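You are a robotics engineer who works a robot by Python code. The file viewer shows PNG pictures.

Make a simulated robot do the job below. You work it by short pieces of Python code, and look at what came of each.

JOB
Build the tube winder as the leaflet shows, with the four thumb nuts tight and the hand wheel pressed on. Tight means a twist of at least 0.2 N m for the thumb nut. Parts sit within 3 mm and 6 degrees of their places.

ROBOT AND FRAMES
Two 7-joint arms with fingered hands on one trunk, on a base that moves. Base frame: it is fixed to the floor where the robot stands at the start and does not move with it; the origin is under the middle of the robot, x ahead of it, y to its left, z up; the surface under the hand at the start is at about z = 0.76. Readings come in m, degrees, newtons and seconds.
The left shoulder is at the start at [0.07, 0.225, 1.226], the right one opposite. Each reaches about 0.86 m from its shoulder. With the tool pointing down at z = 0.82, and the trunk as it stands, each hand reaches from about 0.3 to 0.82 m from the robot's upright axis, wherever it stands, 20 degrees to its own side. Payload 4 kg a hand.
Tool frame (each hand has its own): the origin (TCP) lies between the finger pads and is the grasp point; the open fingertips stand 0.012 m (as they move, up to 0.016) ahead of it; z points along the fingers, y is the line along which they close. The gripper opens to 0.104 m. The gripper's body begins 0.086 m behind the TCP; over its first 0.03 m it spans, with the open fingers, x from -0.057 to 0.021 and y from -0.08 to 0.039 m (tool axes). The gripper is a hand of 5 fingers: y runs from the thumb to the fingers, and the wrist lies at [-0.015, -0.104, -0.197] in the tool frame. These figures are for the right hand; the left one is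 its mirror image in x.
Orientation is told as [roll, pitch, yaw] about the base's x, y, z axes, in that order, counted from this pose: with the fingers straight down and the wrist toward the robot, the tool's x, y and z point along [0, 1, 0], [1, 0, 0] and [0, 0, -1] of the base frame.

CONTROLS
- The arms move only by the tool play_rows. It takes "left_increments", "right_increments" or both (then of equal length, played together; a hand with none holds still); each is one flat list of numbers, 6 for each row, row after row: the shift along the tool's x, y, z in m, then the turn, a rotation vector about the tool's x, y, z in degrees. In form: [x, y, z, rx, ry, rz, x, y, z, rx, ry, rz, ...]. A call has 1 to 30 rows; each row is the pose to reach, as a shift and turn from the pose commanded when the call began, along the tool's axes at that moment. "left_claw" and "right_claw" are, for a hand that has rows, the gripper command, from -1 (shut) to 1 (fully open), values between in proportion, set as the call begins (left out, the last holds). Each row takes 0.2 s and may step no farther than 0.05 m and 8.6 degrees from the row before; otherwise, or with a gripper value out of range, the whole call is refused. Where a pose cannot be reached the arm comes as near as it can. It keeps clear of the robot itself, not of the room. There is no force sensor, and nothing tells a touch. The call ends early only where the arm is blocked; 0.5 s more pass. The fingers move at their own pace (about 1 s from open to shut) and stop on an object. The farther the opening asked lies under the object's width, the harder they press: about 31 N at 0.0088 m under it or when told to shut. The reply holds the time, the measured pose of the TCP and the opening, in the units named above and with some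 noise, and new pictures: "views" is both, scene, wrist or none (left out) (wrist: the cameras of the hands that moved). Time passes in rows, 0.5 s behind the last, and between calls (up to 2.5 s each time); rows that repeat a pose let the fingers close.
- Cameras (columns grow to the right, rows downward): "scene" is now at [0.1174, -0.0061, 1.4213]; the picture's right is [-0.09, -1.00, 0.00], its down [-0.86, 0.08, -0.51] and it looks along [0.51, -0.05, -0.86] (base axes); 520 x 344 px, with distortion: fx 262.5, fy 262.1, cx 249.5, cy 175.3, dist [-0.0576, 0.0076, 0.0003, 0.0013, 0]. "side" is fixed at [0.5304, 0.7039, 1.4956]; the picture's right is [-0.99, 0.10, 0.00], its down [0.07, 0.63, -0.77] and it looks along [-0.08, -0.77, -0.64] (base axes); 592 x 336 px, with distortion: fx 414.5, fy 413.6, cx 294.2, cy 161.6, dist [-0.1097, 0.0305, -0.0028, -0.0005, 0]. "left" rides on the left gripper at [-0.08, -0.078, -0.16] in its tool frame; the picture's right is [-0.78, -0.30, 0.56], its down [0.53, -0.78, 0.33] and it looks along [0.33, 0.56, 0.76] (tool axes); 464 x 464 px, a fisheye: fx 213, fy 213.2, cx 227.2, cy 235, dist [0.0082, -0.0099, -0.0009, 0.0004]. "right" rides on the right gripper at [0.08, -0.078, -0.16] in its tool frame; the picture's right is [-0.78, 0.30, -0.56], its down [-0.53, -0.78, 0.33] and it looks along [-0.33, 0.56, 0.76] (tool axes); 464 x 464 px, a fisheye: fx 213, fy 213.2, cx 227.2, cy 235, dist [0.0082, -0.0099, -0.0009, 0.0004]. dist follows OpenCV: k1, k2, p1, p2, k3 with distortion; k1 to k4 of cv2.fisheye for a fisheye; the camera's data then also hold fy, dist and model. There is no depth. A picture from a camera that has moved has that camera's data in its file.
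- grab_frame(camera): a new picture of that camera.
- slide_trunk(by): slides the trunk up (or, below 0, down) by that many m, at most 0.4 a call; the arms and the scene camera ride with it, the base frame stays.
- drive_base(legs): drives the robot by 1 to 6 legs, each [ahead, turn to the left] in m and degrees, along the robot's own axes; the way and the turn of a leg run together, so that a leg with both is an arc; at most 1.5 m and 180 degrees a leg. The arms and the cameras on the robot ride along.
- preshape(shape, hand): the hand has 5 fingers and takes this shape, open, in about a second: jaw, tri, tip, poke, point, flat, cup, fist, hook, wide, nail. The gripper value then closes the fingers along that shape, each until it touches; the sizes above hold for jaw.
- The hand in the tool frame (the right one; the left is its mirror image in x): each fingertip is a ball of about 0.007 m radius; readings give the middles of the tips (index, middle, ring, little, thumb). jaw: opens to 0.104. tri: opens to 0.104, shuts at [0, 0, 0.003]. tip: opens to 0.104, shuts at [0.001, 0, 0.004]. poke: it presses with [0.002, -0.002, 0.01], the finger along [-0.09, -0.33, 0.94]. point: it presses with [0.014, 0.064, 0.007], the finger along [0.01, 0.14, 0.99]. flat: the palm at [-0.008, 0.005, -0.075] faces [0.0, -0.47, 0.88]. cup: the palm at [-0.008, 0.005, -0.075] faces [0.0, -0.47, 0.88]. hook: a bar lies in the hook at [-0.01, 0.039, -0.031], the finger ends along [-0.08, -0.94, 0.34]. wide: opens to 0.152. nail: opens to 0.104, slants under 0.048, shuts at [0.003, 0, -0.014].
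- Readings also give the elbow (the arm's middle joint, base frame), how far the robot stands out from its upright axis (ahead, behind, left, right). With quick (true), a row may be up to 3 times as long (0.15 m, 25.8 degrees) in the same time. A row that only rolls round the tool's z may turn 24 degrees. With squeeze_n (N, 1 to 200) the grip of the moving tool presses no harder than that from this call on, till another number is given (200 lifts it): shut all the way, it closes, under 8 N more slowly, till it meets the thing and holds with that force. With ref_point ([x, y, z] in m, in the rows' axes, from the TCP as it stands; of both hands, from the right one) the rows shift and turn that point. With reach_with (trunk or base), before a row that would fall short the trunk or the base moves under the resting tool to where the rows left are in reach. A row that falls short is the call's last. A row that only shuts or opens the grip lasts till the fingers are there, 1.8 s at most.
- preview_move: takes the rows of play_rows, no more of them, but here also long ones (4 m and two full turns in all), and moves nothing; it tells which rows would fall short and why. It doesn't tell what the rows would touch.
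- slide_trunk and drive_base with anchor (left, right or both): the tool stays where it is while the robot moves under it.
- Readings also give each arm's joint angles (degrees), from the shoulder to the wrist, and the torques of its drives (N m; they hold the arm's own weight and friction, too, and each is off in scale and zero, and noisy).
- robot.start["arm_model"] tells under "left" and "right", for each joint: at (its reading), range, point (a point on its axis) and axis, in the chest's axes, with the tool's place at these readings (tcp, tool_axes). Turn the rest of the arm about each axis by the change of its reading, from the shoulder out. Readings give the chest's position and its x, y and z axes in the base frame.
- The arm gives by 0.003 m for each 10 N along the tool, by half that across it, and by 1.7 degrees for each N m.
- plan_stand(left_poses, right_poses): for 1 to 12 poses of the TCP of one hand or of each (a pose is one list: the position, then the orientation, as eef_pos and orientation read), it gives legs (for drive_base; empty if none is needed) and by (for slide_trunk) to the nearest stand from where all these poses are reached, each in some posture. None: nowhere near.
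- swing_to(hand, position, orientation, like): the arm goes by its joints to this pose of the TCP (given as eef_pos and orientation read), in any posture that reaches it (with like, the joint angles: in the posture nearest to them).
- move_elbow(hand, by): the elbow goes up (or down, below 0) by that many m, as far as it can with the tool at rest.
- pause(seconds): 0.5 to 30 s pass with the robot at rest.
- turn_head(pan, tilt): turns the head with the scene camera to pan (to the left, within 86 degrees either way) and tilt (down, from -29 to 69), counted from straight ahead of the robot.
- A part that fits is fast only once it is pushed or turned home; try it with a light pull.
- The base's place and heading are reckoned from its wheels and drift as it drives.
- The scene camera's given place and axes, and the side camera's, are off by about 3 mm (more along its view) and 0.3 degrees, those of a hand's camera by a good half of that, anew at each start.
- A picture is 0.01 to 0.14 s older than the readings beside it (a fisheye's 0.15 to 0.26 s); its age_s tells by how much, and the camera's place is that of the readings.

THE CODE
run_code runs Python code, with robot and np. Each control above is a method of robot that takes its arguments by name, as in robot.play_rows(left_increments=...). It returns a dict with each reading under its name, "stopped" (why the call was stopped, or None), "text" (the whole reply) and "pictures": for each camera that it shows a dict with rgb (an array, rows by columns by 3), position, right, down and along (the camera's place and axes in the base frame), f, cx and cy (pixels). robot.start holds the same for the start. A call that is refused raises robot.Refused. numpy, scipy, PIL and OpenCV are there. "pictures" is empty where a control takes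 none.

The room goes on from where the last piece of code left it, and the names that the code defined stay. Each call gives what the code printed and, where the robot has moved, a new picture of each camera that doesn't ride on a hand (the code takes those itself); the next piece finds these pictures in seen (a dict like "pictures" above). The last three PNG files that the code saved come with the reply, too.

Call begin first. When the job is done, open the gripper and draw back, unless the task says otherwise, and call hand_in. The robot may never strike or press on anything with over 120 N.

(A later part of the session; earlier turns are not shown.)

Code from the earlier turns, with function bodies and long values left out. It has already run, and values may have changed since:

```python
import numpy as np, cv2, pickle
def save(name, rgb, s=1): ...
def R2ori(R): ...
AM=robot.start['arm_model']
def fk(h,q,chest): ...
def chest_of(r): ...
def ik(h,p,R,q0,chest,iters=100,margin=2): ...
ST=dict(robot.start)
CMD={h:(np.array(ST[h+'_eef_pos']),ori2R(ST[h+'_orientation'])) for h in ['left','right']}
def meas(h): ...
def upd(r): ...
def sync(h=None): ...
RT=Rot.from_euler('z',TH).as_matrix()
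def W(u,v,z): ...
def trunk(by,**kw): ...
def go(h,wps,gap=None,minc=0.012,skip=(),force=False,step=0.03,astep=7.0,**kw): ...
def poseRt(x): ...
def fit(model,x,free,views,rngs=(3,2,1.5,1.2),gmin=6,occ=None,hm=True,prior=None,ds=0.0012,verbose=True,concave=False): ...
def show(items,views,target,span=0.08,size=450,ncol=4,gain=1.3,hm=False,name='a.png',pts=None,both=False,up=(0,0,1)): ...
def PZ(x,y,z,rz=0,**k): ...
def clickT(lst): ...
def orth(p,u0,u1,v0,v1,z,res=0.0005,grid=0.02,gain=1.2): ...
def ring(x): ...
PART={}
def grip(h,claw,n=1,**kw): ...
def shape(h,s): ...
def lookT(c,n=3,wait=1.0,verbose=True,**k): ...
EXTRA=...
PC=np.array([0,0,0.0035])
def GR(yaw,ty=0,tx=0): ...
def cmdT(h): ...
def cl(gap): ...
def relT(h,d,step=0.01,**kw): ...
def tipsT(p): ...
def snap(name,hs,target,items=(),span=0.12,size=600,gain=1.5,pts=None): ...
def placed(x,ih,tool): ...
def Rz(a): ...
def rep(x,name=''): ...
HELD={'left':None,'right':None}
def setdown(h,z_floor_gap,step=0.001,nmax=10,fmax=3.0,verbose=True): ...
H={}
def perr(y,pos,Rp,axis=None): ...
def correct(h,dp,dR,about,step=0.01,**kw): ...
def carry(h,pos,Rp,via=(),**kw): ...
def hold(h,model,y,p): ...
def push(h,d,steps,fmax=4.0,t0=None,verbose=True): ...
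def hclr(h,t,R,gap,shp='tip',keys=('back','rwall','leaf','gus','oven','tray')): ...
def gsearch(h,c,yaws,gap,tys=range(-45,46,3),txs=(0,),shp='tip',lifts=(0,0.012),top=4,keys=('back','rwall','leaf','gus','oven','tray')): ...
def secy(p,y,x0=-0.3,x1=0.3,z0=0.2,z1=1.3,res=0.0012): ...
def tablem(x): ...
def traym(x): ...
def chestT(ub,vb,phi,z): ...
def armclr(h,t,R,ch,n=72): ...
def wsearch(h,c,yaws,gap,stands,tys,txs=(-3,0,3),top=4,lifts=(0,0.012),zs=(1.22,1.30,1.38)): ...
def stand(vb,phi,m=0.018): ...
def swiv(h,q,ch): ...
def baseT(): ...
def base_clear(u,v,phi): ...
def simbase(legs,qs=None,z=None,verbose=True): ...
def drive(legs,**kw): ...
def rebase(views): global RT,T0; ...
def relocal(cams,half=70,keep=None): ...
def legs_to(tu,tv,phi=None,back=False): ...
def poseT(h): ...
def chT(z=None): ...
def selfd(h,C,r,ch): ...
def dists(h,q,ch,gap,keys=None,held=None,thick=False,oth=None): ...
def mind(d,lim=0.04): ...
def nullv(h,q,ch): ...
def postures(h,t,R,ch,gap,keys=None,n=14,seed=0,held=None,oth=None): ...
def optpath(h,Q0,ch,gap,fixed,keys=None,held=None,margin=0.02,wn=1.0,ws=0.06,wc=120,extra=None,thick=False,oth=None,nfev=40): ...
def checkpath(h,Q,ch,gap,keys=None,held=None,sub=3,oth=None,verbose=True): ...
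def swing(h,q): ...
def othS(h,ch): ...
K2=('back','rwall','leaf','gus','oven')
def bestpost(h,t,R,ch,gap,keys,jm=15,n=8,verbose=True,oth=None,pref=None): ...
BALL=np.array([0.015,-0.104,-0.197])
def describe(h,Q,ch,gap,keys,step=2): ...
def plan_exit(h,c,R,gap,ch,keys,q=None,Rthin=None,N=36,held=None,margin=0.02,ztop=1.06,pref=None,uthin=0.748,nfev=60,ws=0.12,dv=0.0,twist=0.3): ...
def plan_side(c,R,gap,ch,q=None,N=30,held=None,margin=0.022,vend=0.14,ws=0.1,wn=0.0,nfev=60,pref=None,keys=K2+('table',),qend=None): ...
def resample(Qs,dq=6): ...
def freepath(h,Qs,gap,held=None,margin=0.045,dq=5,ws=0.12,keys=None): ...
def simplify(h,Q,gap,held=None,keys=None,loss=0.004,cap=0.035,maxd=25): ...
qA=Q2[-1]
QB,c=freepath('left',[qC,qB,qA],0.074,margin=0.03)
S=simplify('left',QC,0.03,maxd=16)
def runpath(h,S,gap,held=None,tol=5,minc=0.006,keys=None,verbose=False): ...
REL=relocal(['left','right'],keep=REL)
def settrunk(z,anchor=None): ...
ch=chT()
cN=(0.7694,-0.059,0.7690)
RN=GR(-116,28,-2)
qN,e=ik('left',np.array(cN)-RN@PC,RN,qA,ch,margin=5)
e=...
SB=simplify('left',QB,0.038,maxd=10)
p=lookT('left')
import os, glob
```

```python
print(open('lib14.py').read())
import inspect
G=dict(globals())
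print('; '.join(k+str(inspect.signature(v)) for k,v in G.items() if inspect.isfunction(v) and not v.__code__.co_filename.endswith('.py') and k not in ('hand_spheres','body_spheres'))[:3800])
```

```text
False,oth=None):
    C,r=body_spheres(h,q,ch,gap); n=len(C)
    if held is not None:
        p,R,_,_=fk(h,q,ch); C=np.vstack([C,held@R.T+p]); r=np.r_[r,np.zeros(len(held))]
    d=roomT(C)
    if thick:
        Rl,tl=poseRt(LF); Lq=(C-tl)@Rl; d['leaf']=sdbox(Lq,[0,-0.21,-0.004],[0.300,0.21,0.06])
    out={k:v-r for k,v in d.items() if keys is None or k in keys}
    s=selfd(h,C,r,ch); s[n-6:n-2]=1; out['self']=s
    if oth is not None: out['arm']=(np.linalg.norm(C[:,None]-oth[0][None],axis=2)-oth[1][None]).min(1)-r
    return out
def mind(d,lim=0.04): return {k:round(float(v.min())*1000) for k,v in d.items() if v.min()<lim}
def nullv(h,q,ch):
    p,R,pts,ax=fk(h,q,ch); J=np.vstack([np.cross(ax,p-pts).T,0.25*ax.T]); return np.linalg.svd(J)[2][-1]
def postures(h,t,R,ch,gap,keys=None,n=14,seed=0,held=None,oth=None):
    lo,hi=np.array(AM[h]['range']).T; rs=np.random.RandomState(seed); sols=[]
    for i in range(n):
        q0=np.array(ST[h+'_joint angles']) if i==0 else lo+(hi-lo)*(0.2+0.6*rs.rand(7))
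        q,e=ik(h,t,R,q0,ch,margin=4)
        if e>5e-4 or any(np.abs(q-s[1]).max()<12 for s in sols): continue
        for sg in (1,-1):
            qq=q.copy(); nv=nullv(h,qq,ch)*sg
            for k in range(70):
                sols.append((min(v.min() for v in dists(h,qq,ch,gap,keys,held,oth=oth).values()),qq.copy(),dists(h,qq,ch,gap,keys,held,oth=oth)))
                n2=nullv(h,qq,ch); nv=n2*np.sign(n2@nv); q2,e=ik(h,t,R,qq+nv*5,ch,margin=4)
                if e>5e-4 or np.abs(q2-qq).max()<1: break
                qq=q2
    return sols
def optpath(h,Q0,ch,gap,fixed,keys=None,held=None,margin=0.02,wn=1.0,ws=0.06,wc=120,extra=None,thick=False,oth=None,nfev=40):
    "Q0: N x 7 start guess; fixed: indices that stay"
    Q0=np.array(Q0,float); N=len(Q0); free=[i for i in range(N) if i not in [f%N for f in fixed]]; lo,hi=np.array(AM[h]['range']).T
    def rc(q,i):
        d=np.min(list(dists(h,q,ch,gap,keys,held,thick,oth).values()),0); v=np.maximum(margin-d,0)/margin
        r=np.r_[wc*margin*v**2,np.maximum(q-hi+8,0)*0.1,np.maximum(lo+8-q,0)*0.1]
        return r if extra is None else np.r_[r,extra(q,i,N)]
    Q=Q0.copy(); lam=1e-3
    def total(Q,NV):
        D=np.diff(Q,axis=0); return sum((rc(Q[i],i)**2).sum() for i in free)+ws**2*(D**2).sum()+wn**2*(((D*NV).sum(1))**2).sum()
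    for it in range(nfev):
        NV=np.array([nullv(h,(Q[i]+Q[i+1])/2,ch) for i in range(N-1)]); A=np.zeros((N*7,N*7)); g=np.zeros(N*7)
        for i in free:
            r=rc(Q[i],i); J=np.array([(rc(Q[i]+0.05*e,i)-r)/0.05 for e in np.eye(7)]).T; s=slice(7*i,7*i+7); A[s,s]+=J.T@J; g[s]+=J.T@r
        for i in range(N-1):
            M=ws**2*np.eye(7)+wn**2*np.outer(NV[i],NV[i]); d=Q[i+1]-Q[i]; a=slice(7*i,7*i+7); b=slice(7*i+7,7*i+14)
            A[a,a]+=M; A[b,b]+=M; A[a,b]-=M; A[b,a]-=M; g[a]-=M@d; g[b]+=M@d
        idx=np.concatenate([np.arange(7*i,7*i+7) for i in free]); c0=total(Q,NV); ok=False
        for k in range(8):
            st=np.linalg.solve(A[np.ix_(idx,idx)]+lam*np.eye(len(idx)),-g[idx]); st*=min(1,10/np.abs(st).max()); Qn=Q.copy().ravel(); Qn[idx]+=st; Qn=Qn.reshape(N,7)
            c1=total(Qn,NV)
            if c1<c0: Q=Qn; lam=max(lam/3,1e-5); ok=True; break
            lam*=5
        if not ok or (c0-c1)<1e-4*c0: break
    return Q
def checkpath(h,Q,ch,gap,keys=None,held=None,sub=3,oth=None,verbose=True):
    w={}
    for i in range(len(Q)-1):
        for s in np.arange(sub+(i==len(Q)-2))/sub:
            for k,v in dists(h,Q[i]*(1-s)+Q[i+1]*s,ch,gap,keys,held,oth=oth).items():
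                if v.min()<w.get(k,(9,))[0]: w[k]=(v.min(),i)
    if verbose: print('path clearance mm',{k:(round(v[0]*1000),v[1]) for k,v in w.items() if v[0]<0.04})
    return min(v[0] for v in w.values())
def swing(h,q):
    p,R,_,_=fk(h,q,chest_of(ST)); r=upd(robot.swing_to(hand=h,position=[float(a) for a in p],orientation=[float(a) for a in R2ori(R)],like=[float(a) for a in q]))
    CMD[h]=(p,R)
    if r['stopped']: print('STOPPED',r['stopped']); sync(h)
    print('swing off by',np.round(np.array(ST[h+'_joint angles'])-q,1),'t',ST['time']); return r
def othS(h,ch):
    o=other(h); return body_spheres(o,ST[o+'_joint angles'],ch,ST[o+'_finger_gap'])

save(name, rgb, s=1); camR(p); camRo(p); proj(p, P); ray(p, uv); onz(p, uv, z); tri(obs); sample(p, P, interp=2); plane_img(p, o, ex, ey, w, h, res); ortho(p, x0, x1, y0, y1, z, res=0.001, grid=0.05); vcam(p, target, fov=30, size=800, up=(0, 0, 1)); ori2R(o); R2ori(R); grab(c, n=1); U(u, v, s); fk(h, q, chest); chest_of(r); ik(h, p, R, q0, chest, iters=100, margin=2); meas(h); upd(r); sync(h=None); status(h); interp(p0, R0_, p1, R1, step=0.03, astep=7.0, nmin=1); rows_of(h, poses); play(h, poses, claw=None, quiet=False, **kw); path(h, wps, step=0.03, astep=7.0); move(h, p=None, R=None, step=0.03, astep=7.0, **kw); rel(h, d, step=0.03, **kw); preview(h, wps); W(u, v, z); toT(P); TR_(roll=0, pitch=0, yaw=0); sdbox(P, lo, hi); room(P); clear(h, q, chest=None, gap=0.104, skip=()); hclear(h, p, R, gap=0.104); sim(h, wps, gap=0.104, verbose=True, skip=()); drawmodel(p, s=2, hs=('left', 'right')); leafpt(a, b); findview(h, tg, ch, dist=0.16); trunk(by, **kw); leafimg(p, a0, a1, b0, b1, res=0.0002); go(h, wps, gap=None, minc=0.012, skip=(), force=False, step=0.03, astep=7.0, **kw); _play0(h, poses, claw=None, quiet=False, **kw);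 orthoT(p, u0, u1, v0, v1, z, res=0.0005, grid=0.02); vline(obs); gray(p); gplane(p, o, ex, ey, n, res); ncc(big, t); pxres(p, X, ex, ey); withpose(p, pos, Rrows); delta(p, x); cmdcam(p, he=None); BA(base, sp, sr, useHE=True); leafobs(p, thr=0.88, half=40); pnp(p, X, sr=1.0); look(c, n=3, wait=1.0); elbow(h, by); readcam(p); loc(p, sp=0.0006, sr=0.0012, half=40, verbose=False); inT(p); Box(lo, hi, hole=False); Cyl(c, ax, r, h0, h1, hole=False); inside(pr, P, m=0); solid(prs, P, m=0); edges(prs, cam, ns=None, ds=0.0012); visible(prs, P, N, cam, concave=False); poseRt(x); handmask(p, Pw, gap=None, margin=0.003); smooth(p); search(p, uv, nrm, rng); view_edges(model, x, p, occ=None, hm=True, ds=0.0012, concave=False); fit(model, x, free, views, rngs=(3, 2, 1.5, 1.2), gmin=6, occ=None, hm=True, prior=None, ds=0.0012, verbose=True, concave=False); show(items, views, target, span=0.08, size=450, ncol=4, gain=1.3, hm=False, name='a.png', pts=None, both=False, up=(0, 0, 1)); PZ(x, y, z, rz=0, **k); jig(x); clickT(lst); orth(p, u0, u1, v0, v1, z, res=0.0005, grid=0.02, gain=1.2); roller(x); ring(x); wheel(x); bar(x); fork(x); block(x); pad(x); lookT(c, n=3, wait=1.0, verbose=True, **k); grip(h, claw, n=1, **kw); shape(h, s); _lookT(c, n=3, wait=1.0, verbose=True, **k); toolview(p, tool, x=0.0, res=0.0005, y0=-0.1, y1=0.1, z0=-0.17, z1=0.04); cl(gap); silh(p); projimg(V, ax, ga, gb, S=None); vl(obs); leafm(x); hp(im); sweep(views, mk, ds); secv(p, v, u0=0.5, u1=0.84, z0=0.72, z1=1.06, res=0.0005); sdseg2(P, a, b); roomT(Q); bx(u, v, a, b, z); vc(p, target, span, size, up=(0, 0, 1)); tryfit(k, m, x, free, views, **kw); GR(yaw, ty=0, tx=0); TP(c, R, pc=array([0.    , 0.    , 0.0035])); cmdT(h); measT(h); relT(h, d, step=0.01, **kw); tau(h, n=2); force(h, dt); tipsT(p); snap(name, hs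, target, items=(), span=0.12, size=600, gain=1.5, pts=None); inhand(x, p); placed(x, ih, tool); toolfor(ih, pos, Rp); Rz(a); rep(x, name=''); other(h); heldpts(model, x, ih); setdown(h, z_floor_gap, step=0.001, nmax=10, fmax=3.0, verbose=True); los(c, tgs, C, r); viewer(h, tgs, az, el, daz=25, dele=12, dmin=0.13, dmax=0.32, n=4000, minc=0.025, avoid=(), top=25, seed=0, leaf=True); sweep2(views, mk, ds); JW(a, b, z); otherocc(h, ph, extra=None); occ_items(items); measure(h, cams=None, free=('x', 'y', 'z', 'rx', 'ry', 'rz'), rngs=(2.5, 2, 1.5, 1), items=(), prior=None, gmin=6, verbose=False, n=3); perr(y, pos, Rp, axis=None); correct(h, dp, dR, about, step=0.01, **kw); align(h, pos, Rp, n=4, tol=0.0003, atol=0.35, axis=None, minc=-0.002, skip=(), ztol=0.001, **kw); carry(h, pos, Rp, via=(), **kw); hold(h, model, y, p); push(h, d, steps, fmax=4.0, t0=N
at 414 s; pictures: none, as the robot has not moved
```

```python
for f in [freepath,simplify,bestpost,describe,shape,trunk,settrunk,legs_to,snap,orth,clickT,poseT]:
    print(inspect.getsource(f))
print(K2,BALL,EXTRA,baseT(),ST['chest position'])
p=lookT('left')
save('a.png',p['rgb'],2)
save('b.png',orth(p,0.70,0.81,-0.46,-0.02,0.771,res=0.0004))
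```

```text
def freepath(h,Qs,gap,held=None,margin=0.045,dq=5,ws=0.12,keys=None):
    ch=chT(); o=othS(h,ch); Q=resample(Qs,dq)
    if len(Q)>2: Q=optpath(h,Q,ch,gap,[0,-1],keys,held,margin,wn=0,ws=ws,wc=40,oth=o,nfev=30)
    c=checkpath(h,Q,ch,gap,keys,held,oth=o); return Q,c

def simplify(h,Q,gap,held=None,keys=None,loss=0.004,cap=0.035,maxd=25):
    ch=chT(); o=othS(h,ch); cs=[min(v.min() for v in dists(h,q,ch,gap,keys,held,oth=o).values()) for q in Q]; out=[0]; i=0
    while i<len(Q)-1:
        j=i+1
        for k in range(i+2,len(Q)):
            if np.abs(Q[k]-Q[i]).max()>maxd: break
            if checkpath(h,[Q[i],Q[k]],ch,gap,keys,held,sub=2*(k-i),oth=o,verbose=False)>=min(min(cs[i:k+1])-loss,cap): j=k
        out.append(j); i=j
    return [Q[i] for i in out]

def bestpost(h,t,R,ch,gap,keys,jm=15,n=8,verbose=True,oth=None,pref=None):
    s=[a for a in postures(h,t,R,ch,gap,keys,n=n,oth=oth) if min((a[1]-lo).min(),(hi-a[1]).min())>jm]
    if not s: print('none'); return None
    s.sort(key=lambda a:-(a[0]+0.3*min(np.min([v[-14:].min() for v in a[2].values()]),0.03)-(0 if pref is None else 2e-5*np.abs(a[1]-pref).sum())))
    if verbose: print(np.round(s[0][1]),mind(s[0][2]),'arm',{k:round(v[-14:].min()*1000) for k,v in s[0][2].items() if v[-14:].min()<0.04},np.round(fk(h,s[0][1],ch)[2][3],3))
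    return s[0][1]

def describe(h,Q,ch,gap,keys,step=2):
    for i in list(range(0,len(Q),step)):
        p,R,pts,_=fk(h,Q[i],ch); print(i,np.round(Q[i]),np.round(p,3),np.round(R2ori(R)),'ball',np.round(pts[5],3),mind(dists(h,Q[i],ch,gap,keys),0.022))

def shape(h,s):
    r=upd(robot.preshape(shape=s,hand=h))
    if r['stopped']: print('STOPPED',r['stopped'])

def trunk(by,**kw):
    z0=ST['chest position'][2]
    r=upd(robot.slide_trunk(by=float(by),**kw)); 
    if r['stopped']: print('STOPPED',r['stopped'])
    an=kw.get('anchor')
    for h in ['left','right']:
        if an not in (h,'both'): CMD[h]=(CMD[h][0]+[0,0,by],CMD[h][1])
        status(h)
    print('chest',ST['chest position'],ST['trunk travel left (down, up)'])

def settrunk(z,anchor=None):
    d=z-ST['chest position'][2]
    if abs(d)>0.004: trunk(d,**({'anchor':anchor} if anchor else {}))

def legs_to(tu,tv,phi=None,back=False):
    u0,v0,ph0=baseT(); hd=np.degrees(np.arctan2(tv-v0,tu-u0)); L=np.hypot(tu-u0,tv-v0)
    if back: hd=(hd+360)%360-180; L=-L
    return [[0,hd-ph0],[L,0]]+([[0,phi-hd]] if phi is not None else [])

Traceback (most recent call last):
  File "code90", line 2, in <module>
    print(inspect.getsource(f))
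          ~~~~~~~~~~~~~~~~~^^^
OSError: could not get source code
at 414 s; pictures: none, as the robot has not moved
```

```python
print(K2,BALL,EXTRA,baseT(),ST['chest position'])
p=lookT('left')
save('a.png',p['rgb'],2)
save('b.png',orth(p,0.70,0.81,-0.46,-0.02,0.771,res=0.0004))
```

```text
('back', 'rwall', 'leaf', 'gus', 'oven') [ 0.015 -0.104 -0.197] {'jig': [([0.3345, -0.2874, 0.76], [0.34950000000000003, -0.2744, 0.855]), ([0.3345, -0.11939999999999999, 0.76], [0.34950000000000003, -0.10639999999999998, 0.855]), ([0.4065, -0.2874, 0.76], [0.4215, -0.2744, 0.855]), ([0.4065, -0.11939999999999999, 0.76], [0.4215, -0.10639999999999998, 0.855]), ([0.3395, -0.2834, 0.76], [0.34450000000000003, -0.2784, 0.874]), ([0.3395, -0.11539999999999999, 0.76], [0.34450000000000003, -0.11039999999999998, 0.874]), ([0.4115, -0.2834, 0.76], [0.4165, -0.2784, 0.874]), ([0.4115, -0.11539999999999999, 0.76], [0.4165, -0.11039999999999998, 0.874]), ([0.443, -0.2659, 0.76], [0.47700000000000004, -0.2479, 0.792]), ([0.443, -0.1459, 0.76], [0.47700000000000004, -0.12789999999999999, 0.792]), ([0.316, -0.2469, 0.76], [0.332, -0.2309, 0.803]), ([0.316, -0.1629, 0.76], [0.332, -0.14689999999999998, 0.803]), ([0.321, -0.2419, 0.76], [0.327, -0.2359, 0.811]), ([0.321, -0.15789999999999998, 0.76], [0.327, -0.15189999999999998, 0.811]), ([0.342, -0.2879, 0.76], [0.414, -0.2739, 0.786]), ([0.342, -0.11989999999999999, 0.76], [0.414, -0.10589999999999998, 0.786]), ([0.29600000000000004, -0.2969, 0.76], [0.482, -0.09689999999999999, 0.773]), ([0.345, -0.12389999999999998, 0.76], [0.41100000000000003, -0.10189999999999999, 0.833])], 'rolls': [([0.29000000000000004, 0.036, 0.76], [0.51, 0.152, 0.795]), ([0.322, 0.004599999999999999, 0.76], [0.462, 0.014599999999999998, 0.783]), ([0.322, -0.0547,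 0.76], [0.462, -0.010700000000000001, 0.815])], 'tray': [([0.4, -0.537, 0.76], [0.631, -0.438, 0.789])], 'blockB': [([0.757, -0.44999999999999996, 0.76], [0.779, -0.384, 0.808])]} (np.float64(0.22102091903076265), np.float64(-0.19314692403283704), np.float64(-45.49650813262879)) [0.2481, -0.1505, 1.3277]
loc left 0 med 0 d [0. 0. 0.] [0. 0. 0.] tool-cmd(T) mm [-0.69  0.43 -0.28] [ 0.16 -0.07  0.2 ]
at 415 s; pictures: scene, side, a.png, b.png
```

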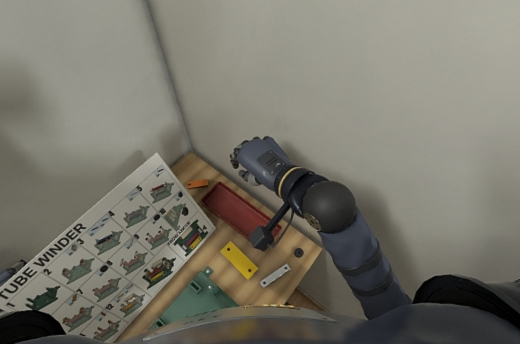

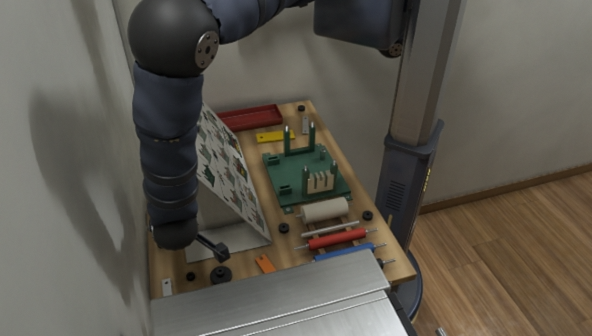

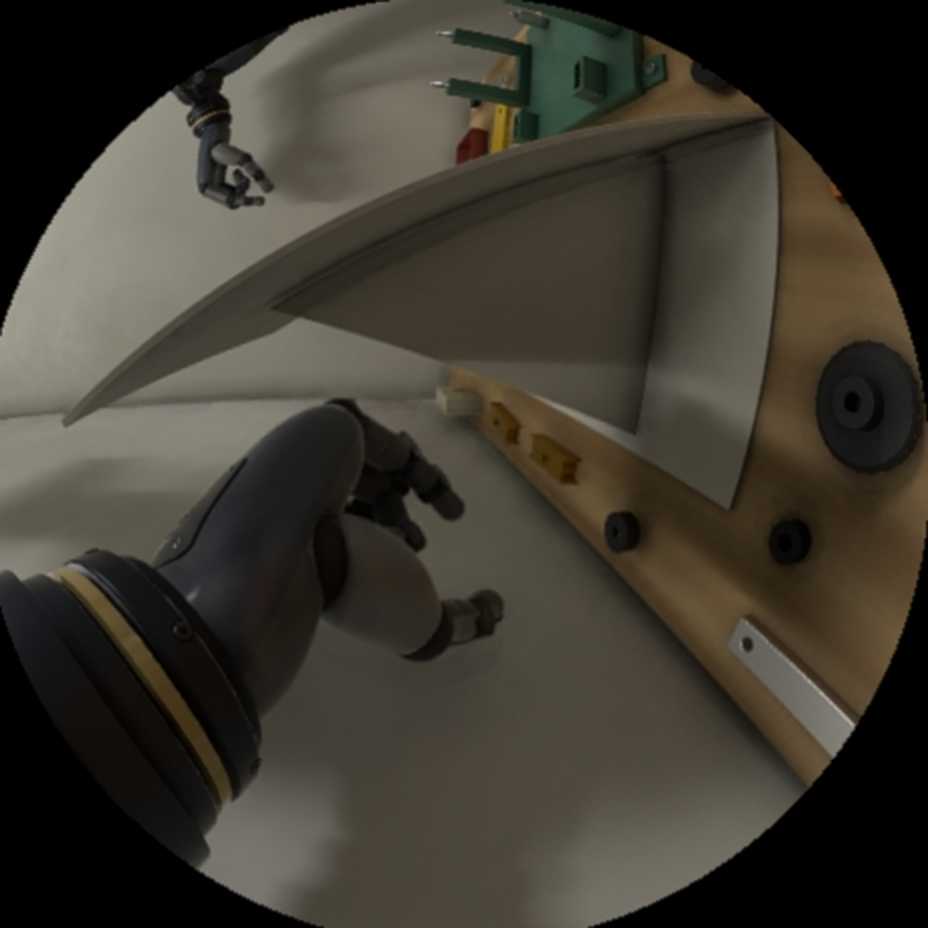

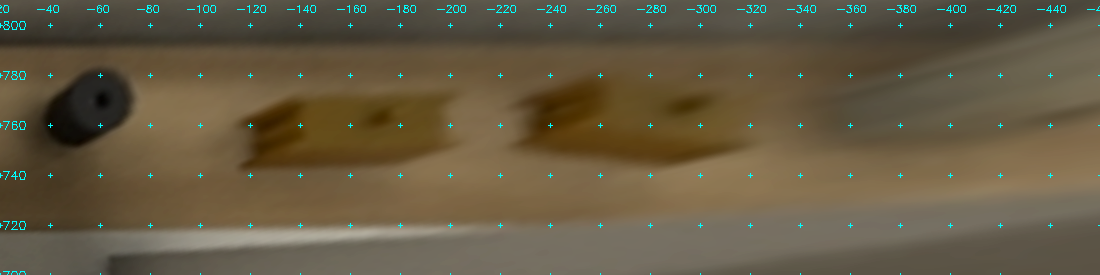

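```python
print(PART.keys()); print(PART.get('nut3'),PART.get('nut2'))
x=PZ(0.7694,-0.059,0.761,r=0.0125,h=0.012,ri=0.0025)
x=fit(ring,x,['x','y','h','r'],[p])
snap('a.png',[p],[0.7694,-0.059,0.767],[(ring,x)],span=0.06)
ch=chT(); print(np.round(qN),cN)
cN=np.array([x['x'],x['y'],0.769]); RN=GR(-116,28,-2)
gapN=0.038
qN,_=ik('left',cN-RN@PC,RN,qN,ch); print(np.round(qN),mind(dists('left',qN,ch,gapN)))
qN2,_=ik('left',cN-RN@PC+[0,0,0.025],RN,qN,ch); print(np.round(qN2),mind(dists('left',qN2,ch,gapN)))
Q,c=freepath('left',[np.array(ST['left_joint angles']),qN2],gapN,margin=0.022)
describe('left',Q,ch,gapN,None,1)
```

```text
dict_keys(['black', 'blue', 'red', 'rod', 'paper', 'nut1', 'nut2', 'blockA', 'wheel', 'buf1', 'buf2', 'bar1', 'nut3', 'fork1'])
(<function ring at 0x7f09430f22a0>, {'x': np.float64(0.7694379330210662), 'y': np.float64(-0.058991228135877), 'z': 0.761, 'rx': 0.0, 'ry': 0.0, 'rz': 0.0, 'r': 0.0125, 'h': 0.012, 'ri': 0.003}) (<function ring at 0x7f09430f22a0>, {'x': np.float64(0.49289536713106735), 'y': np.float64(-0.02647189443638911), 'z': np.float64(0.7646738869418889), 'rx': 0.0, 'ry': 0.0, 'rz': 0.0, 'r': np.float64(0.012600292187076676), 'h': np.float64(0.009054107144196796), 'ri': np.float64(0.002878849157985003)})
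fit n 129 med 0.1 x=770.14(0.38) y=-60.54(0.52) h=10.06(0.53) r=12.46(0.20)
[  51.   75. -135.   79.   55.   42.  -32.] (0.7694, -0.059, 0.769)
[  51.   76. -135.   79.   55.   42.  -32.] {'back': 13, 'table': 1, 'gus': 14}
[  56.   81. -136.   84.   50.   38.  -30.] {'back': 13, 'table': 26, 'gus': 21}
path clearance mm {'back': (13, 3), 'table': (26, 3), 'leaf': (39, 0), 'gus': (21, 3)}
0 [  42.   93. -123.   92.   49.   54.  -44.] [ 0.757 -0.032  0.878] [  43.   -8. -120.] ball [0.71  0.137 1.016] {}
1 [  46.   90. -126.   90.   49.   50.  -40.] [ 0.757 -0.039  0.854] [  39.   -7. -119.] ball [0.717 0.123 1.003] {}
2 [  49.   87. -129.   88.   49.   46.  -37.] [ 0.759 -0.046  0.833] [  35.   -6. -118.] ball [0.725 0.108 0.992] {}
3 [  53.   84. -132.   86.   50.   42.  -33.] [ 0.762 -0.053  0.814] [  31.   -4. -117.] ball [0.735 0.092 0.982] {'back': 22, 'gus': 22}
4 [  56.   81. -136.   84.   50.   38.  -30.] [ 0.769 -0.06   0.797] [  28.   -2. -116.] ball [0.746 0.075 0.974] {'back': 13, 'gus': 21}
at 415 s; pictures: a.png
```

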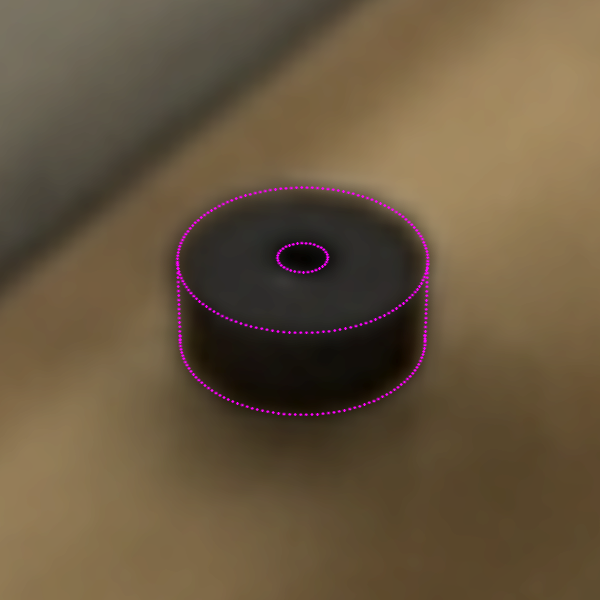

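```python
print(AM['left']['range'])
qN,_=ik('left',cN-RN@PC,RN,[41,77,-121,79,49,39,-29],ch); print(np.round(qN),mind(dists('left',qN,ch,gapN)))
qN2,_=ik('left',cN-RN@PC+[0,0,0.025],RN,qN,ch); print(np.round(qN2),mind(dists('left',qN2,ch,gapN)))
Q,c=freepath('left',[np.array(ST['left_joint angles']),qN2],gapN,margin=0.022)
S=simplify('left',Q,gapN); print(len(S))
runpath('left',S,gapN,verbose=True)
p=lookT('left')
x2=fit(ring,x,['x','y','h','r'],[p])
print(np.round(tipsT(p)[[0,4]]*1000,1))
snap('a.png',[p],cN+[0,0,0.01],[(ring,x2)],span=0.12,pts=list(tipsT(p)[[0,4]]))
save('b.png',p['rgb'],2)
```

```text
[[-66.0, 170.0], [-23.0, 147.0], [-147.0, 147.0], [2.0, 144.0], [-164.0, 164.0], [-115.0, 115.0], [-172.0, 172.0]]
[  41.   77. -121.   79.   49.   39.  -29.] {'back': 13, 'table': 1, 'gus': 14}
[  44.   82. -121.   84.   45.   36.  -27.] {'back': 13, 'table': 26, 'gus': 21}
path clearance mm {'back': (13, 3), 'table': (26, 3), 'leaf': (39, 0), 'gus': (21, 3)}
2
  dt 1.0 off [-1.1 -0.2  1.3 -0.3 -0.2 -0.2  0. ] elbow mm 1 err [ 0.4 -1.2 -0.5] {'back': 12, 'table': 24, 'gus': 21}
left at [ 0.769 -0.06   0.797] [  28.   -2. -116.] q [43.4, 81.9, -119.9, 84.1, 44.9, 36.2, -27.1] {'back': 13, 'table': 25, 'gus': 20}
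loc left 0 med 0 d [0. 0. 0.] [0. 0. 0.] tool-cmd(T) mm [ 0.22 -0.51 -0.21] [ 0.01 -0.05 -0.03]
fit n 121 med 0.34 x=771.62(0.61) y=-61.25(0.91) h=9.72(0.91) r=12.69(0.26)
[[759.2 -83.5 794.3]
 [781.5 -36.  792.9]]
at 418 s; pictures: scene, side, a.png, b.png
```

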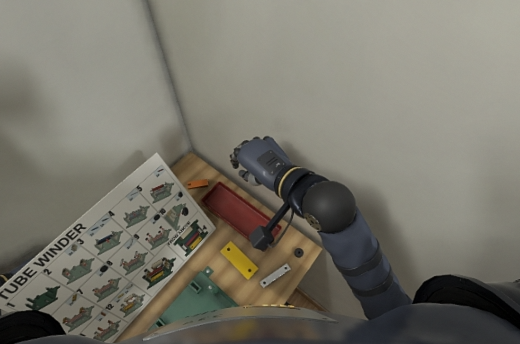

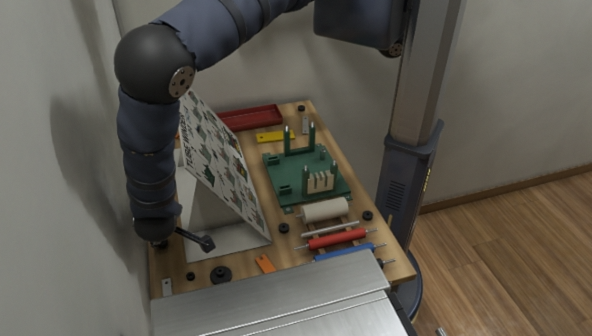

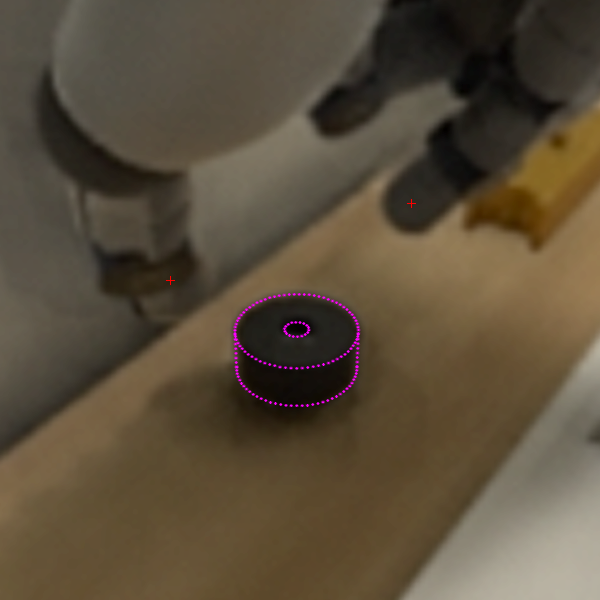

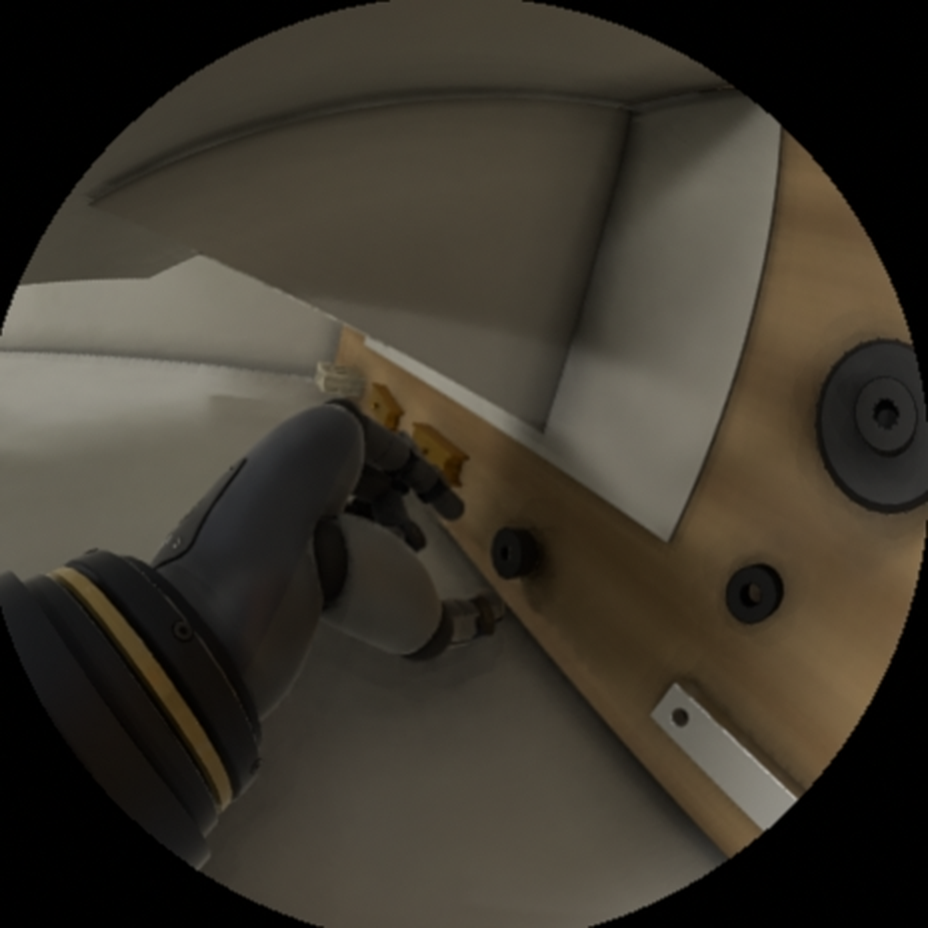

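```python
tp=tipsT(p)[[0,4]]; mid=tp.mean(0); print(mid)
d=np.array([0.7710,-0.0609,0])-mid; d[2]=-0.019
relT('left',d,step=0.006,minc=0.003)
hit=setdown('left',0,0.001,6,2.0)
print(hit,poseT('left'))
```

```text
[ 0.7704 -0.0598  0.7936]
left pos [0.7679 0.0752 0.7773] ori [  28.    -2.  -105.9] err mm [-0.1  0.  -0.8] deg [-0.   0.  -0.1] gap 0.0368 q [40.7, 78.3, -119.6, 80.0, 47.7, 38.3, -28.3] elb [0.6574, 0.2233, 1.2593] t 418.7
  near: {'back': 0.012, 'table': 0.005, 'gus': 0.016}
  z 0.7771 F [-0.1 -0.5 -0.8]
  z 0.7761 F [ 0.3 -0.4 -0.4]
  z 0.7751 F [-0.4  0.3  0.5]
  z 0.7741 F [-0.3  0.  -0.3]
  z 0.7731 F [-0.4  0.1 -0.1]
  z 0.7721 F [-0.  -0.6 -3.4]
True (array([ 0.769, -0.061,  0.772]), array([  28.,   -2., -116.]))
at 426 s; pictures: scene, side
```

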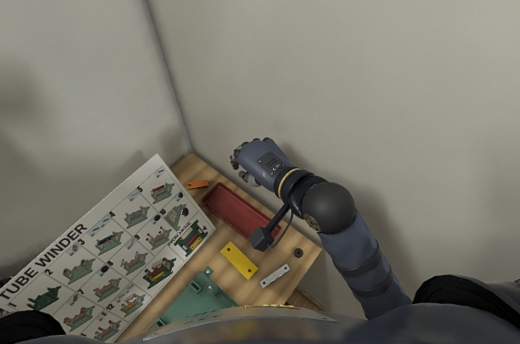

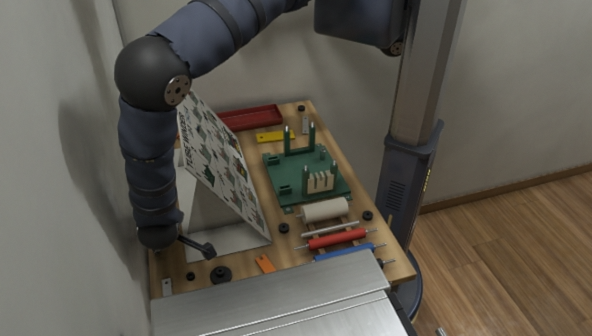

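```python
relT('left',[0,0,0.0008],minc=-0.002,quiet=True)
grip('left',-1,1,squeeze_n=7); grip('left',-1,3)
relT('left',[0,0,0.014],step=0.004,minc=-0.002)
p=lookT('left')
tp=tipsT(p)[[0,4]]; print(np.round(tp*1000,1))
y=dict(x2); y['x'],y['y']=tp.mean(0)[:2]; y['z']=0.775; y['h']=0.010;y['r']=0.0125
y=fit(ring,y,['x','y','z','rx','ry'],[p],prior={'x':0.002,'y':0.002,'z':0.001,'rx':5,'ry':5})
show([(ring,y)],[p],tp.mean(0),0.08,500,2,gain=1.8,both=True,pts=list(tp))
```

```text
left pos [0.7683 0.0756 0.7716] ori [  28.1   -1.9 -105.7] err mm [ 0.3  0.4 -1.3] deg [ 0.1 -0.1  0.1] gap 0.0203 q [40.7, 76.4, -120.9, 78.0, 49.6, 39.3, -29.3] elb [0.6608, 0.2195, 1.2559] t 427.5
left pos [0.768  0.0755 0.7716] ori [  28.1   -1.9 -105.9] err mm [-0.   0.3 -1.3] deg [ 0.1 -0.1 -0.1] gap 0.0205 q [40.6, 76.4, -120.9, 78.0, 49.6, 39.3, -29.4] elb [0.6608, 0.2195, 1.2559] t 428.6
left pos [0.768  0.0755 0.7872] ori [  28.    -1.9 -105.8] err mm [-0.   0.3  0.3] deg [ 0.1 -0.  -0. ] gap 0.022 q [42.3, 79.2, -120.6, 81.2, 47.3, 37.7, -28.2] elb [0.6535, 0.2266, 1.2694] t 429.8
  near: {'back': 0.012, 'table': 0.016, 'gus': 0.018}
loc left 0 med 0 d [0. 0. 0.] [0. 0. 0.] tool-cmd(T) mm [ 0.49 -0.64 -0.93] [ 0.05 -0.04 -0.05]
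[[764.6 -77.2 783.2]
 [780.6 -45.  783.2]]
fit n 76 med 0.16 x=770.09(0.71) y=-61.95(1.07) z=774.81(0.75) rx=0.79(1.81) ry=-0.41(1.97)
at 431 s; pictures: scene, side, a.png
```

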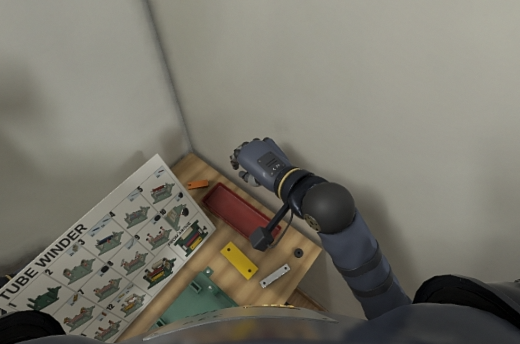

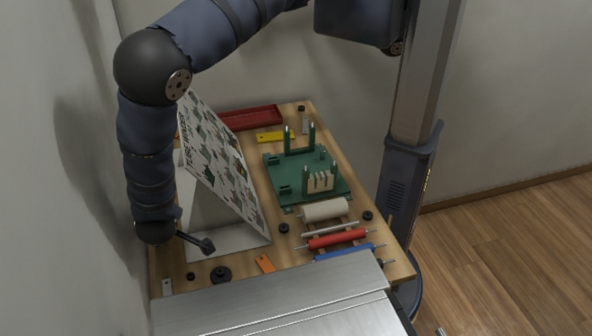

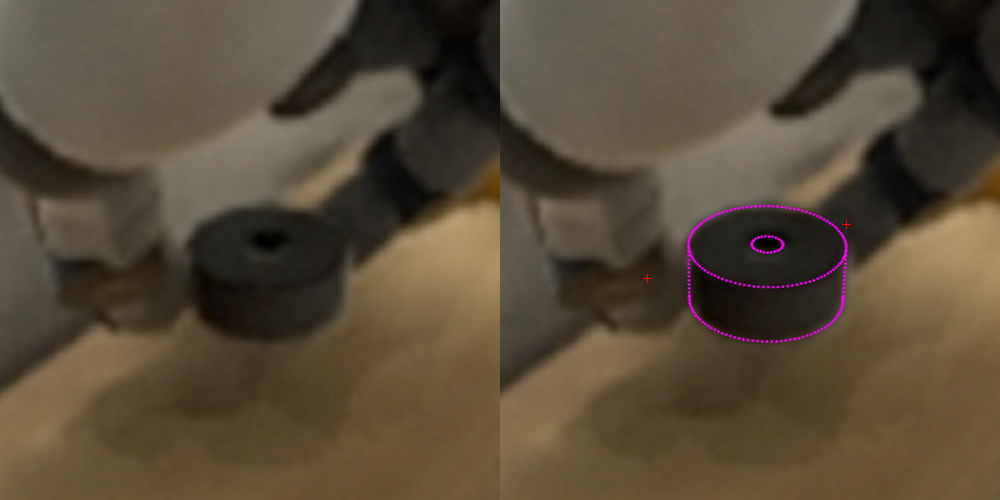

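```python
hold('left',ring,y,p); gapH=0.022
ch=chT(); Rn=cmdT('left')[1]; off=cmdT('left')[0]-np.array([y['x'],y['y'],y['z']])
for tg in [(0.67,0.135),(0.68,0.12),(0.56,0.14)]:
  for dy in (0,15,30,45):
    R=Rz(dy)@Rn; t=np.array([*tg,0.761])+Rz(dy)@off
    q,e=ik('left',t,R,ST['left_joint angles'],ch,margin=8)
    print(tg,dy,np.round(q),round(e,4),mind(dists('left',q,ch,gapH)))
```

```text
(0.67, 0.135) 0 [  14.   74. -131.   64.   66.   73.  -44.] 0.0 {'table': 2, 'oven': -64}
(0.67, 0.135) 15 [  12.   74. -129.   70.   79.   73.  -43.] 0.0001 {'table': 2, 'oven': -53}
(0.67, 0.135) 30 [  11.   75. -127.   77.   92.   72.  -44.] 0.0 {'table': 2, 'oven': -34}
(0.67, 0.135) 45 [  10.   75. -125.   84.  105.   72.  -44.] 0.0 {'table': 2, 'oven': -8}
(0.68, 0.12) 0 [  17.   75. -130.   65.   64.   70.  -43.] 0.0 {'table': 2, 'oven': -49}
(0.68, 0.12) 15 [  14.   76. -128.   72.   77.   69.  -43.] 0.0 {'table': 2, 'oven': -38}
(0.68, 0.12) 30 [  13.   76. -126.   79.   91.   69.  -44.] 0.0 {'table': 2, 'oven': -19}
(0.68, 0.12) 45 [  13.   77. -124.   86.  105.   69.  -45.] 0.0 {'table': 2, 'oven': 7}
(0.56, 0.14) 0 [   5.   70. -133.   74.   75.   78.  -62.] 0.0 {'table': 2, 'oven': -69, 'rolls': 7}
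(0.56, 0.14) 15 [   2.   69. -132.   78.   87.   82.  -59.] 0.0001 {'table': 2, 'oven': -58, 'rolls': 12}
(0.56, 0.14) 30 [   0.   67. -130.   83.   98.   85.  -56.] 0.0 {'table': 2, 'oven': -39, 'rolls': 18}
(0.56, 0.14) 45 [  -0.   67. -127.   88.  109.   88.  -53.] 0.0 {'table': 2, 'oven': -13, 'rolls': 15}
at 431 s; pictures: none, as the robot has not moved
```

```python
for tg in [(0.67,0.135),(0.675,0.125),(0.56,0.14)]:
  q=np.array(ST['left_joint angles'])
  for dy in (15,30,45,60,75,90):
    R=Rz(dy)@Rn; t=np.array([*tg,0.761])+Rz(dy)@off
    q,e=ik('left',t,R,q,ch,margin=8)
    if dy>=45: print(tg,dy,np.round(q),round(e,4),mind(dists('left',q,ch,gapH)))
```

```text
(0.67, 0.135) 45 [   9.   76. -123.   84.  104.   72.  -44.] 0.0 {'table': 2, 'oven': -8}
(0.67, 0.135) 60 [   9.   76. -120.   90.  118.   72.  -44.] 0.0 {'table': 2, 'oven': 24}
(0.67, 0.135) 75 [   9.   76. -117.   96.  131.   73.  -44.] 0.0 {'table': 2}
(0.67, 0.135) 90 [  10.   76. -114.  100.  145.   74.  -44.] 0.0 {'table': 2}
(0.675, 0.125) 45 [  10.   76. -123.   86.  104.   70.  -45.] 0.0 {'table': 2, 'oven': 2}
(0.675, 0.125) 60 [  10.   76. -120.   92.  118.   71.  -46.] 0.0 {'table': 2, 'oven': 34}
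(0.675, 0.125) 75 [  11.   76. -117.   97.  132.   72.  -46.] 0.0 {'table': 2}
(0.675, 0.125) 90 [  12.   76. -113.  101.  146.   73.  -45.] 0.0 {'table': 2}
(0.56, 0.14) 45 [  -2.   67. -124.   88.  109.   87.  -53.] 0.0 {'table': 2, 'oven': -13, 'rolls': 15}
(0.56, 0.14) 60 [  -3.   67. -121.   93.  119.   89.  -50.] 0.0 {'table': 2, 'oven': 19, 'rolls': 8}
(0.56, 0.14) 75 [  -4.   67. -116.   98.  131.   90.  -46.] 0.0 {'table': 2, 'rolls': 6}
(0.56, 0.14) 90 [  -4.   67. -112.  103.  142.   91.  -42.] 0.0 {'table': 2, 'rolls': 6}
at 431 s; pictures: none, as the robot has not moved
```

```python
tg=(0.67,0.135); dy=72
R=Rz(dy)@Rn; t=np.array([*tg,0.761])+Rz(dy)@off
qT,e=ik('left',t+[0,0,0.04],R,[9,76,-117,96,131,73,-44],ch,margin=8)
q0=np.array(ST['left_joint angles']); q1,_=ik('left',cmdT('left')[0]+[-0.003,0,0.03],Rn,q0,ch)
qm,_=ik('left',np.array([0.72,0.03,0.85]),Rz(30)@Rn,(q1+qT)/2,ch)
Q,c=freepath('left',[q1,qm,qT],gapH,held=HELD['left'],margin=0.035)
S=simplify('left',Q,gapH,held=HELD['left']); describe('left',S,ch,gapH,None,1)
runpath('left',S,gapH,held=HELD['left'],verbose=True)
go('left',[(W(*(t+[0,0,0.012])),RT@R)],step=0.01,minc=0.005)
p=lookT('left'); print(ST['left_finger_gap'])
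yy=placed(y,H['left'][2],p['true']); yy=fit(ring,yy,['x','y','z','rx','ry'],[p],prior={'x':0.002,'y':0.002,'z':0.001,'rx':5,'ry':5}); rep(yy)
show([(ring,yy)],[p],poseRt(yy)[1],0.08,500,2,gain=1.8,both=True); save('b.png',p['rgb'],2)
```

```text
path clearance mm {'back': (16, 0), 'table': (36, 13), 'leaf': (39, 10), 'gus': (24, 0)}
0 [  46.   85. -121.   88.   42.   34.  -26.] [ 0.766 -0.061  0.817] [  28.   -2. -116.] ball [0.743 0.073 0.994] {'back': 16}
1 [  34.   87. -121.   91.   67.   45.  -32.] [ 0.73  -0.012  0.815] [ 22.  -8. -95.] ball [0.683 0.124 0.986] {}
2 [  24.   85. -120.   96.   92.   57.  -38.] [0.711 0.017 0.813] [ 20. -11. -74.] ball [0.621 0.136 0.98 ] {}
3 [  14.   84. -119.  101.  116.   68.  -44.] [0.686 0.093 0.81 ] [ 24.  -6. -52.] ball [0.559 0.149 0.985] {}
4 [  10.   83. -118.  103.  126.   73.  -47.] [0.669 0.135 0.813] [ 28.  -2. -44.] ball [0.534 0.154 0.991] {}
  dt 0.9 off [-0.8 -0.   1.   0.  -0.3 -0.3  0.1] elbow mm 0 err [ 0.   0.6 -0.6] {'back': 15, 'gus': 24}
  dt 1.2 off [ 0.8 -0.1 -0.6  0.2  0.5 -0.3 -0.4] elbow mm 1 err [-0.2  0.2  0.4] {}
  dt 1.2 off [ 1.1  0.6 -0.6  0.6 -0.1 -0.8 -0.1] elbow mm 3 err [ 0.1 -1.  -0.4] {}
  dt 1.3 off [ 3.3 -0.4 -3.7  0.   0.4  0.6 -0. ] elbow mm 3 err [-0.9  0.7 -1. ] {}
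  dt 0.8 off [-0.4  0.4  0.3  0.4 -0.5  0.1 -0.1] elbow mm 2 err [-0.1  1.  -0.3] {}
left at [0.668 0.135 0.811] [ 28.  -2. -44.] q [9.6, 83.5, -117.7, 103.3, 125.7, 73.0, -46.6] {}
left pos [0.6354 0.2507 0.7852] ori [ 27.9  -2.2 -34.2] err mm [1.  0.9 0.1] deg [-0.2 -0.1 -0.4] gap 0.0208 q [8.9, 79.1, -117.1, 98.4, 127.2, 72.8, -45.6] elb [0.6232, 0.2512, 1.2469] t 437.3
  near: {'table': 0.014, 'held_table': 0.013}
loc left 2 med 0 d [0. 0. 0.] [0. 0. 0.] tool-cmd(T) mm [-0.23 -0.57  0.78] [-0.01 -0.13 -0.27]
0.0208
fit n 69 med 0.17 x=668.64(1.20) y=133.71(0.40) z=774.74(0.75) rx=-0.50(2.06) ry=-0.72(1.56)
 at [668.64 133.71 774.74] rpy [-0.23 -0.14 71.79]
at 438 s; pictures: scene, side, a.png, b.png
```

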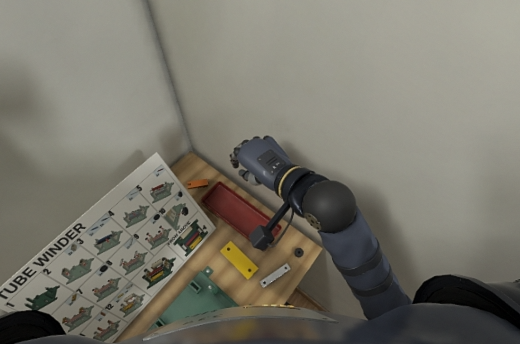

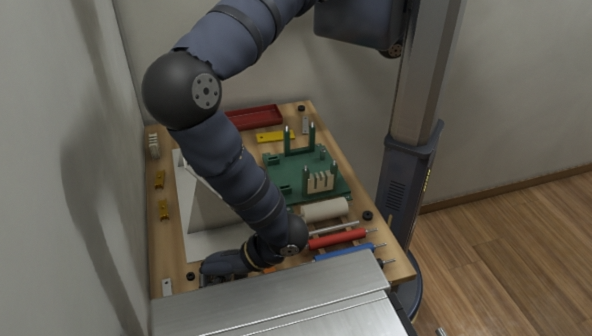

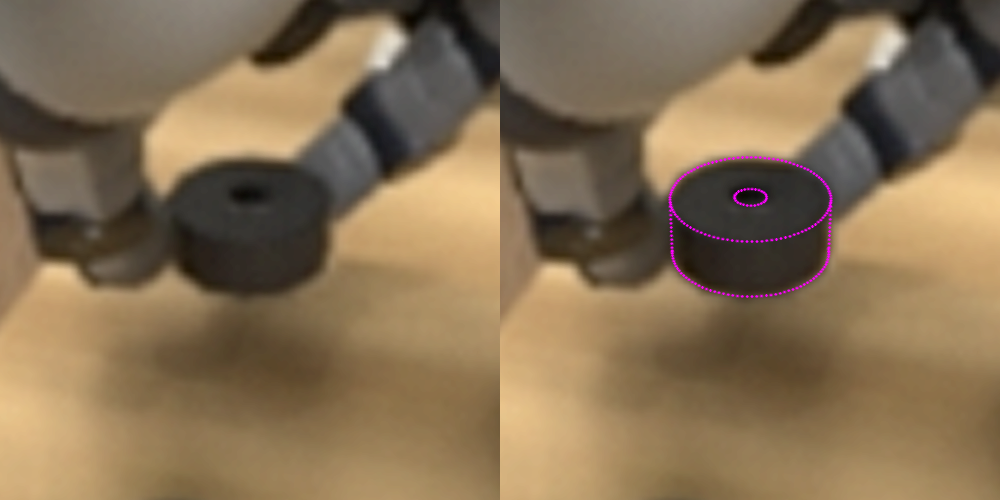

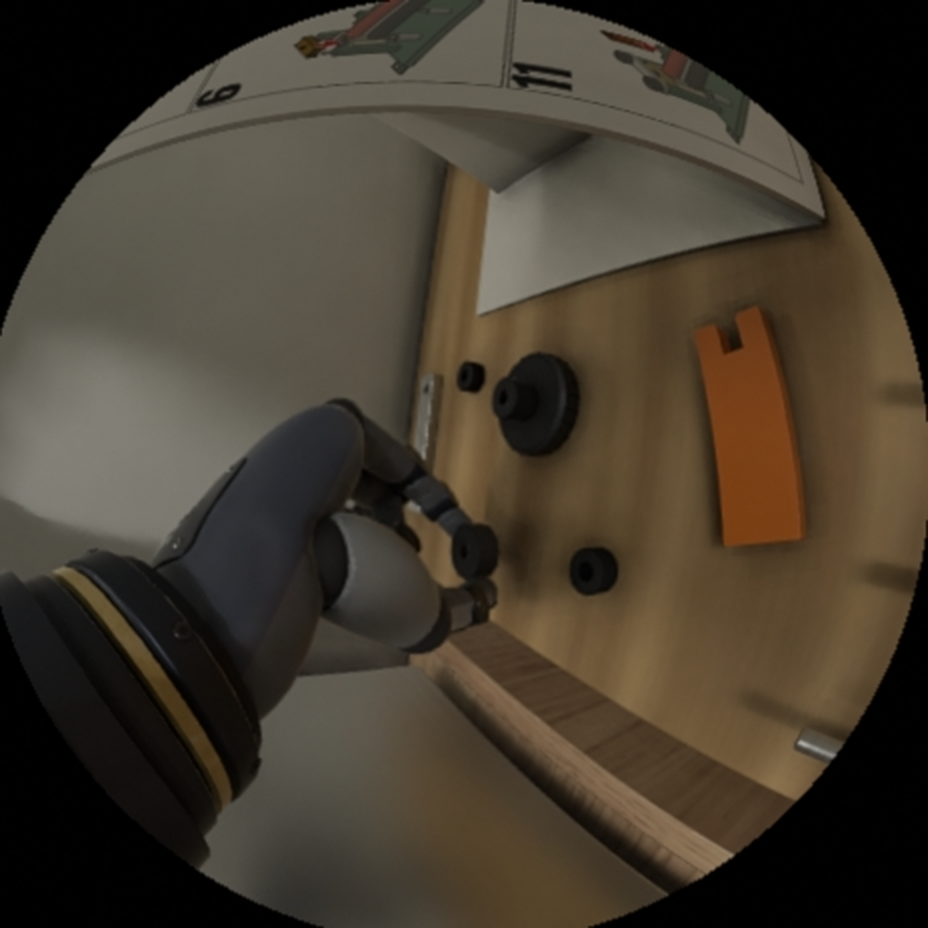

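```python
relT('left',[0,0,-0.009],step=0.005,minc=0.0,quiet=True)
hit=setdown('left',0,0.001,7,1.8); print(hit)
relT('left',[0,0,0.0006],minc=-0.004,quiet=True)
grip('left',cl(0.04),3); HELD['left']=None
relT('left',[0,0,0.04],step=0.01,minc=-0.004)
p=lookT('left')
x=fit(ring,PZ(0.6686,0.1337,0.761,r=0.0125,h=0.010,ri=0.003),['x','y'],[p]); PART['nut3']=(ring,x)
show([(ring,x)],[p],poseRt(x)[1],0.1,500,2,gain=1.5,both=True)
```

```text
z 0.7751 F [ 0.3 -0.1 -0.2]
  z 0.7741 F [-0.1 -0.   0.1]
  z 0.7731 F [-0.1 -0.   0.1]
  z 0.7721 F [-0.3 -0.1  0.2]
  z 0.7711 F [-0.4 -0.1 -1.6]
  z 0.7701 F [ 0.7 -0.  -5.1]
True
left pos [0.635  0.251  0.7725] ori [ 28.2  -1.9 -34.2] err mm [0.6 1.2 1.8] deg [ 0.2 -0.  -0.4] gap 0.0428 q [8.5, 77.0, -116.7, 95.8, 128.0, 72.5, -45.2] elb [0.6205, 0.2473, 1.2376] t 448.2
left pos [0.6352 0.2507 0.8106] ori [ 28.1  -2.2 -34.2] err mm [ 0.8  0.9 -0.1] deg [-0.  -0.2 -0.4] gap 0.0408 q [8.6, 83.7, -116.3, 103.4, 125.7, 72.7, -47.0] elb [0.6255, 0.2579, 1.2703] t 449.4
  near: {'table': 0.038}
loc left 6 med 0.043 d [-0.31 -2.16  0.02] [-0.07  0.02 -0.02] tool-cmd(T) mm [-0.41 -1.72 -0.63] [-0.08 -0.03 -0.25]
fit n 130 med 0.17 x=667.07(0.22) y=132.25(0.14)
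at 450 s; pictures: scene, side, a.png
```

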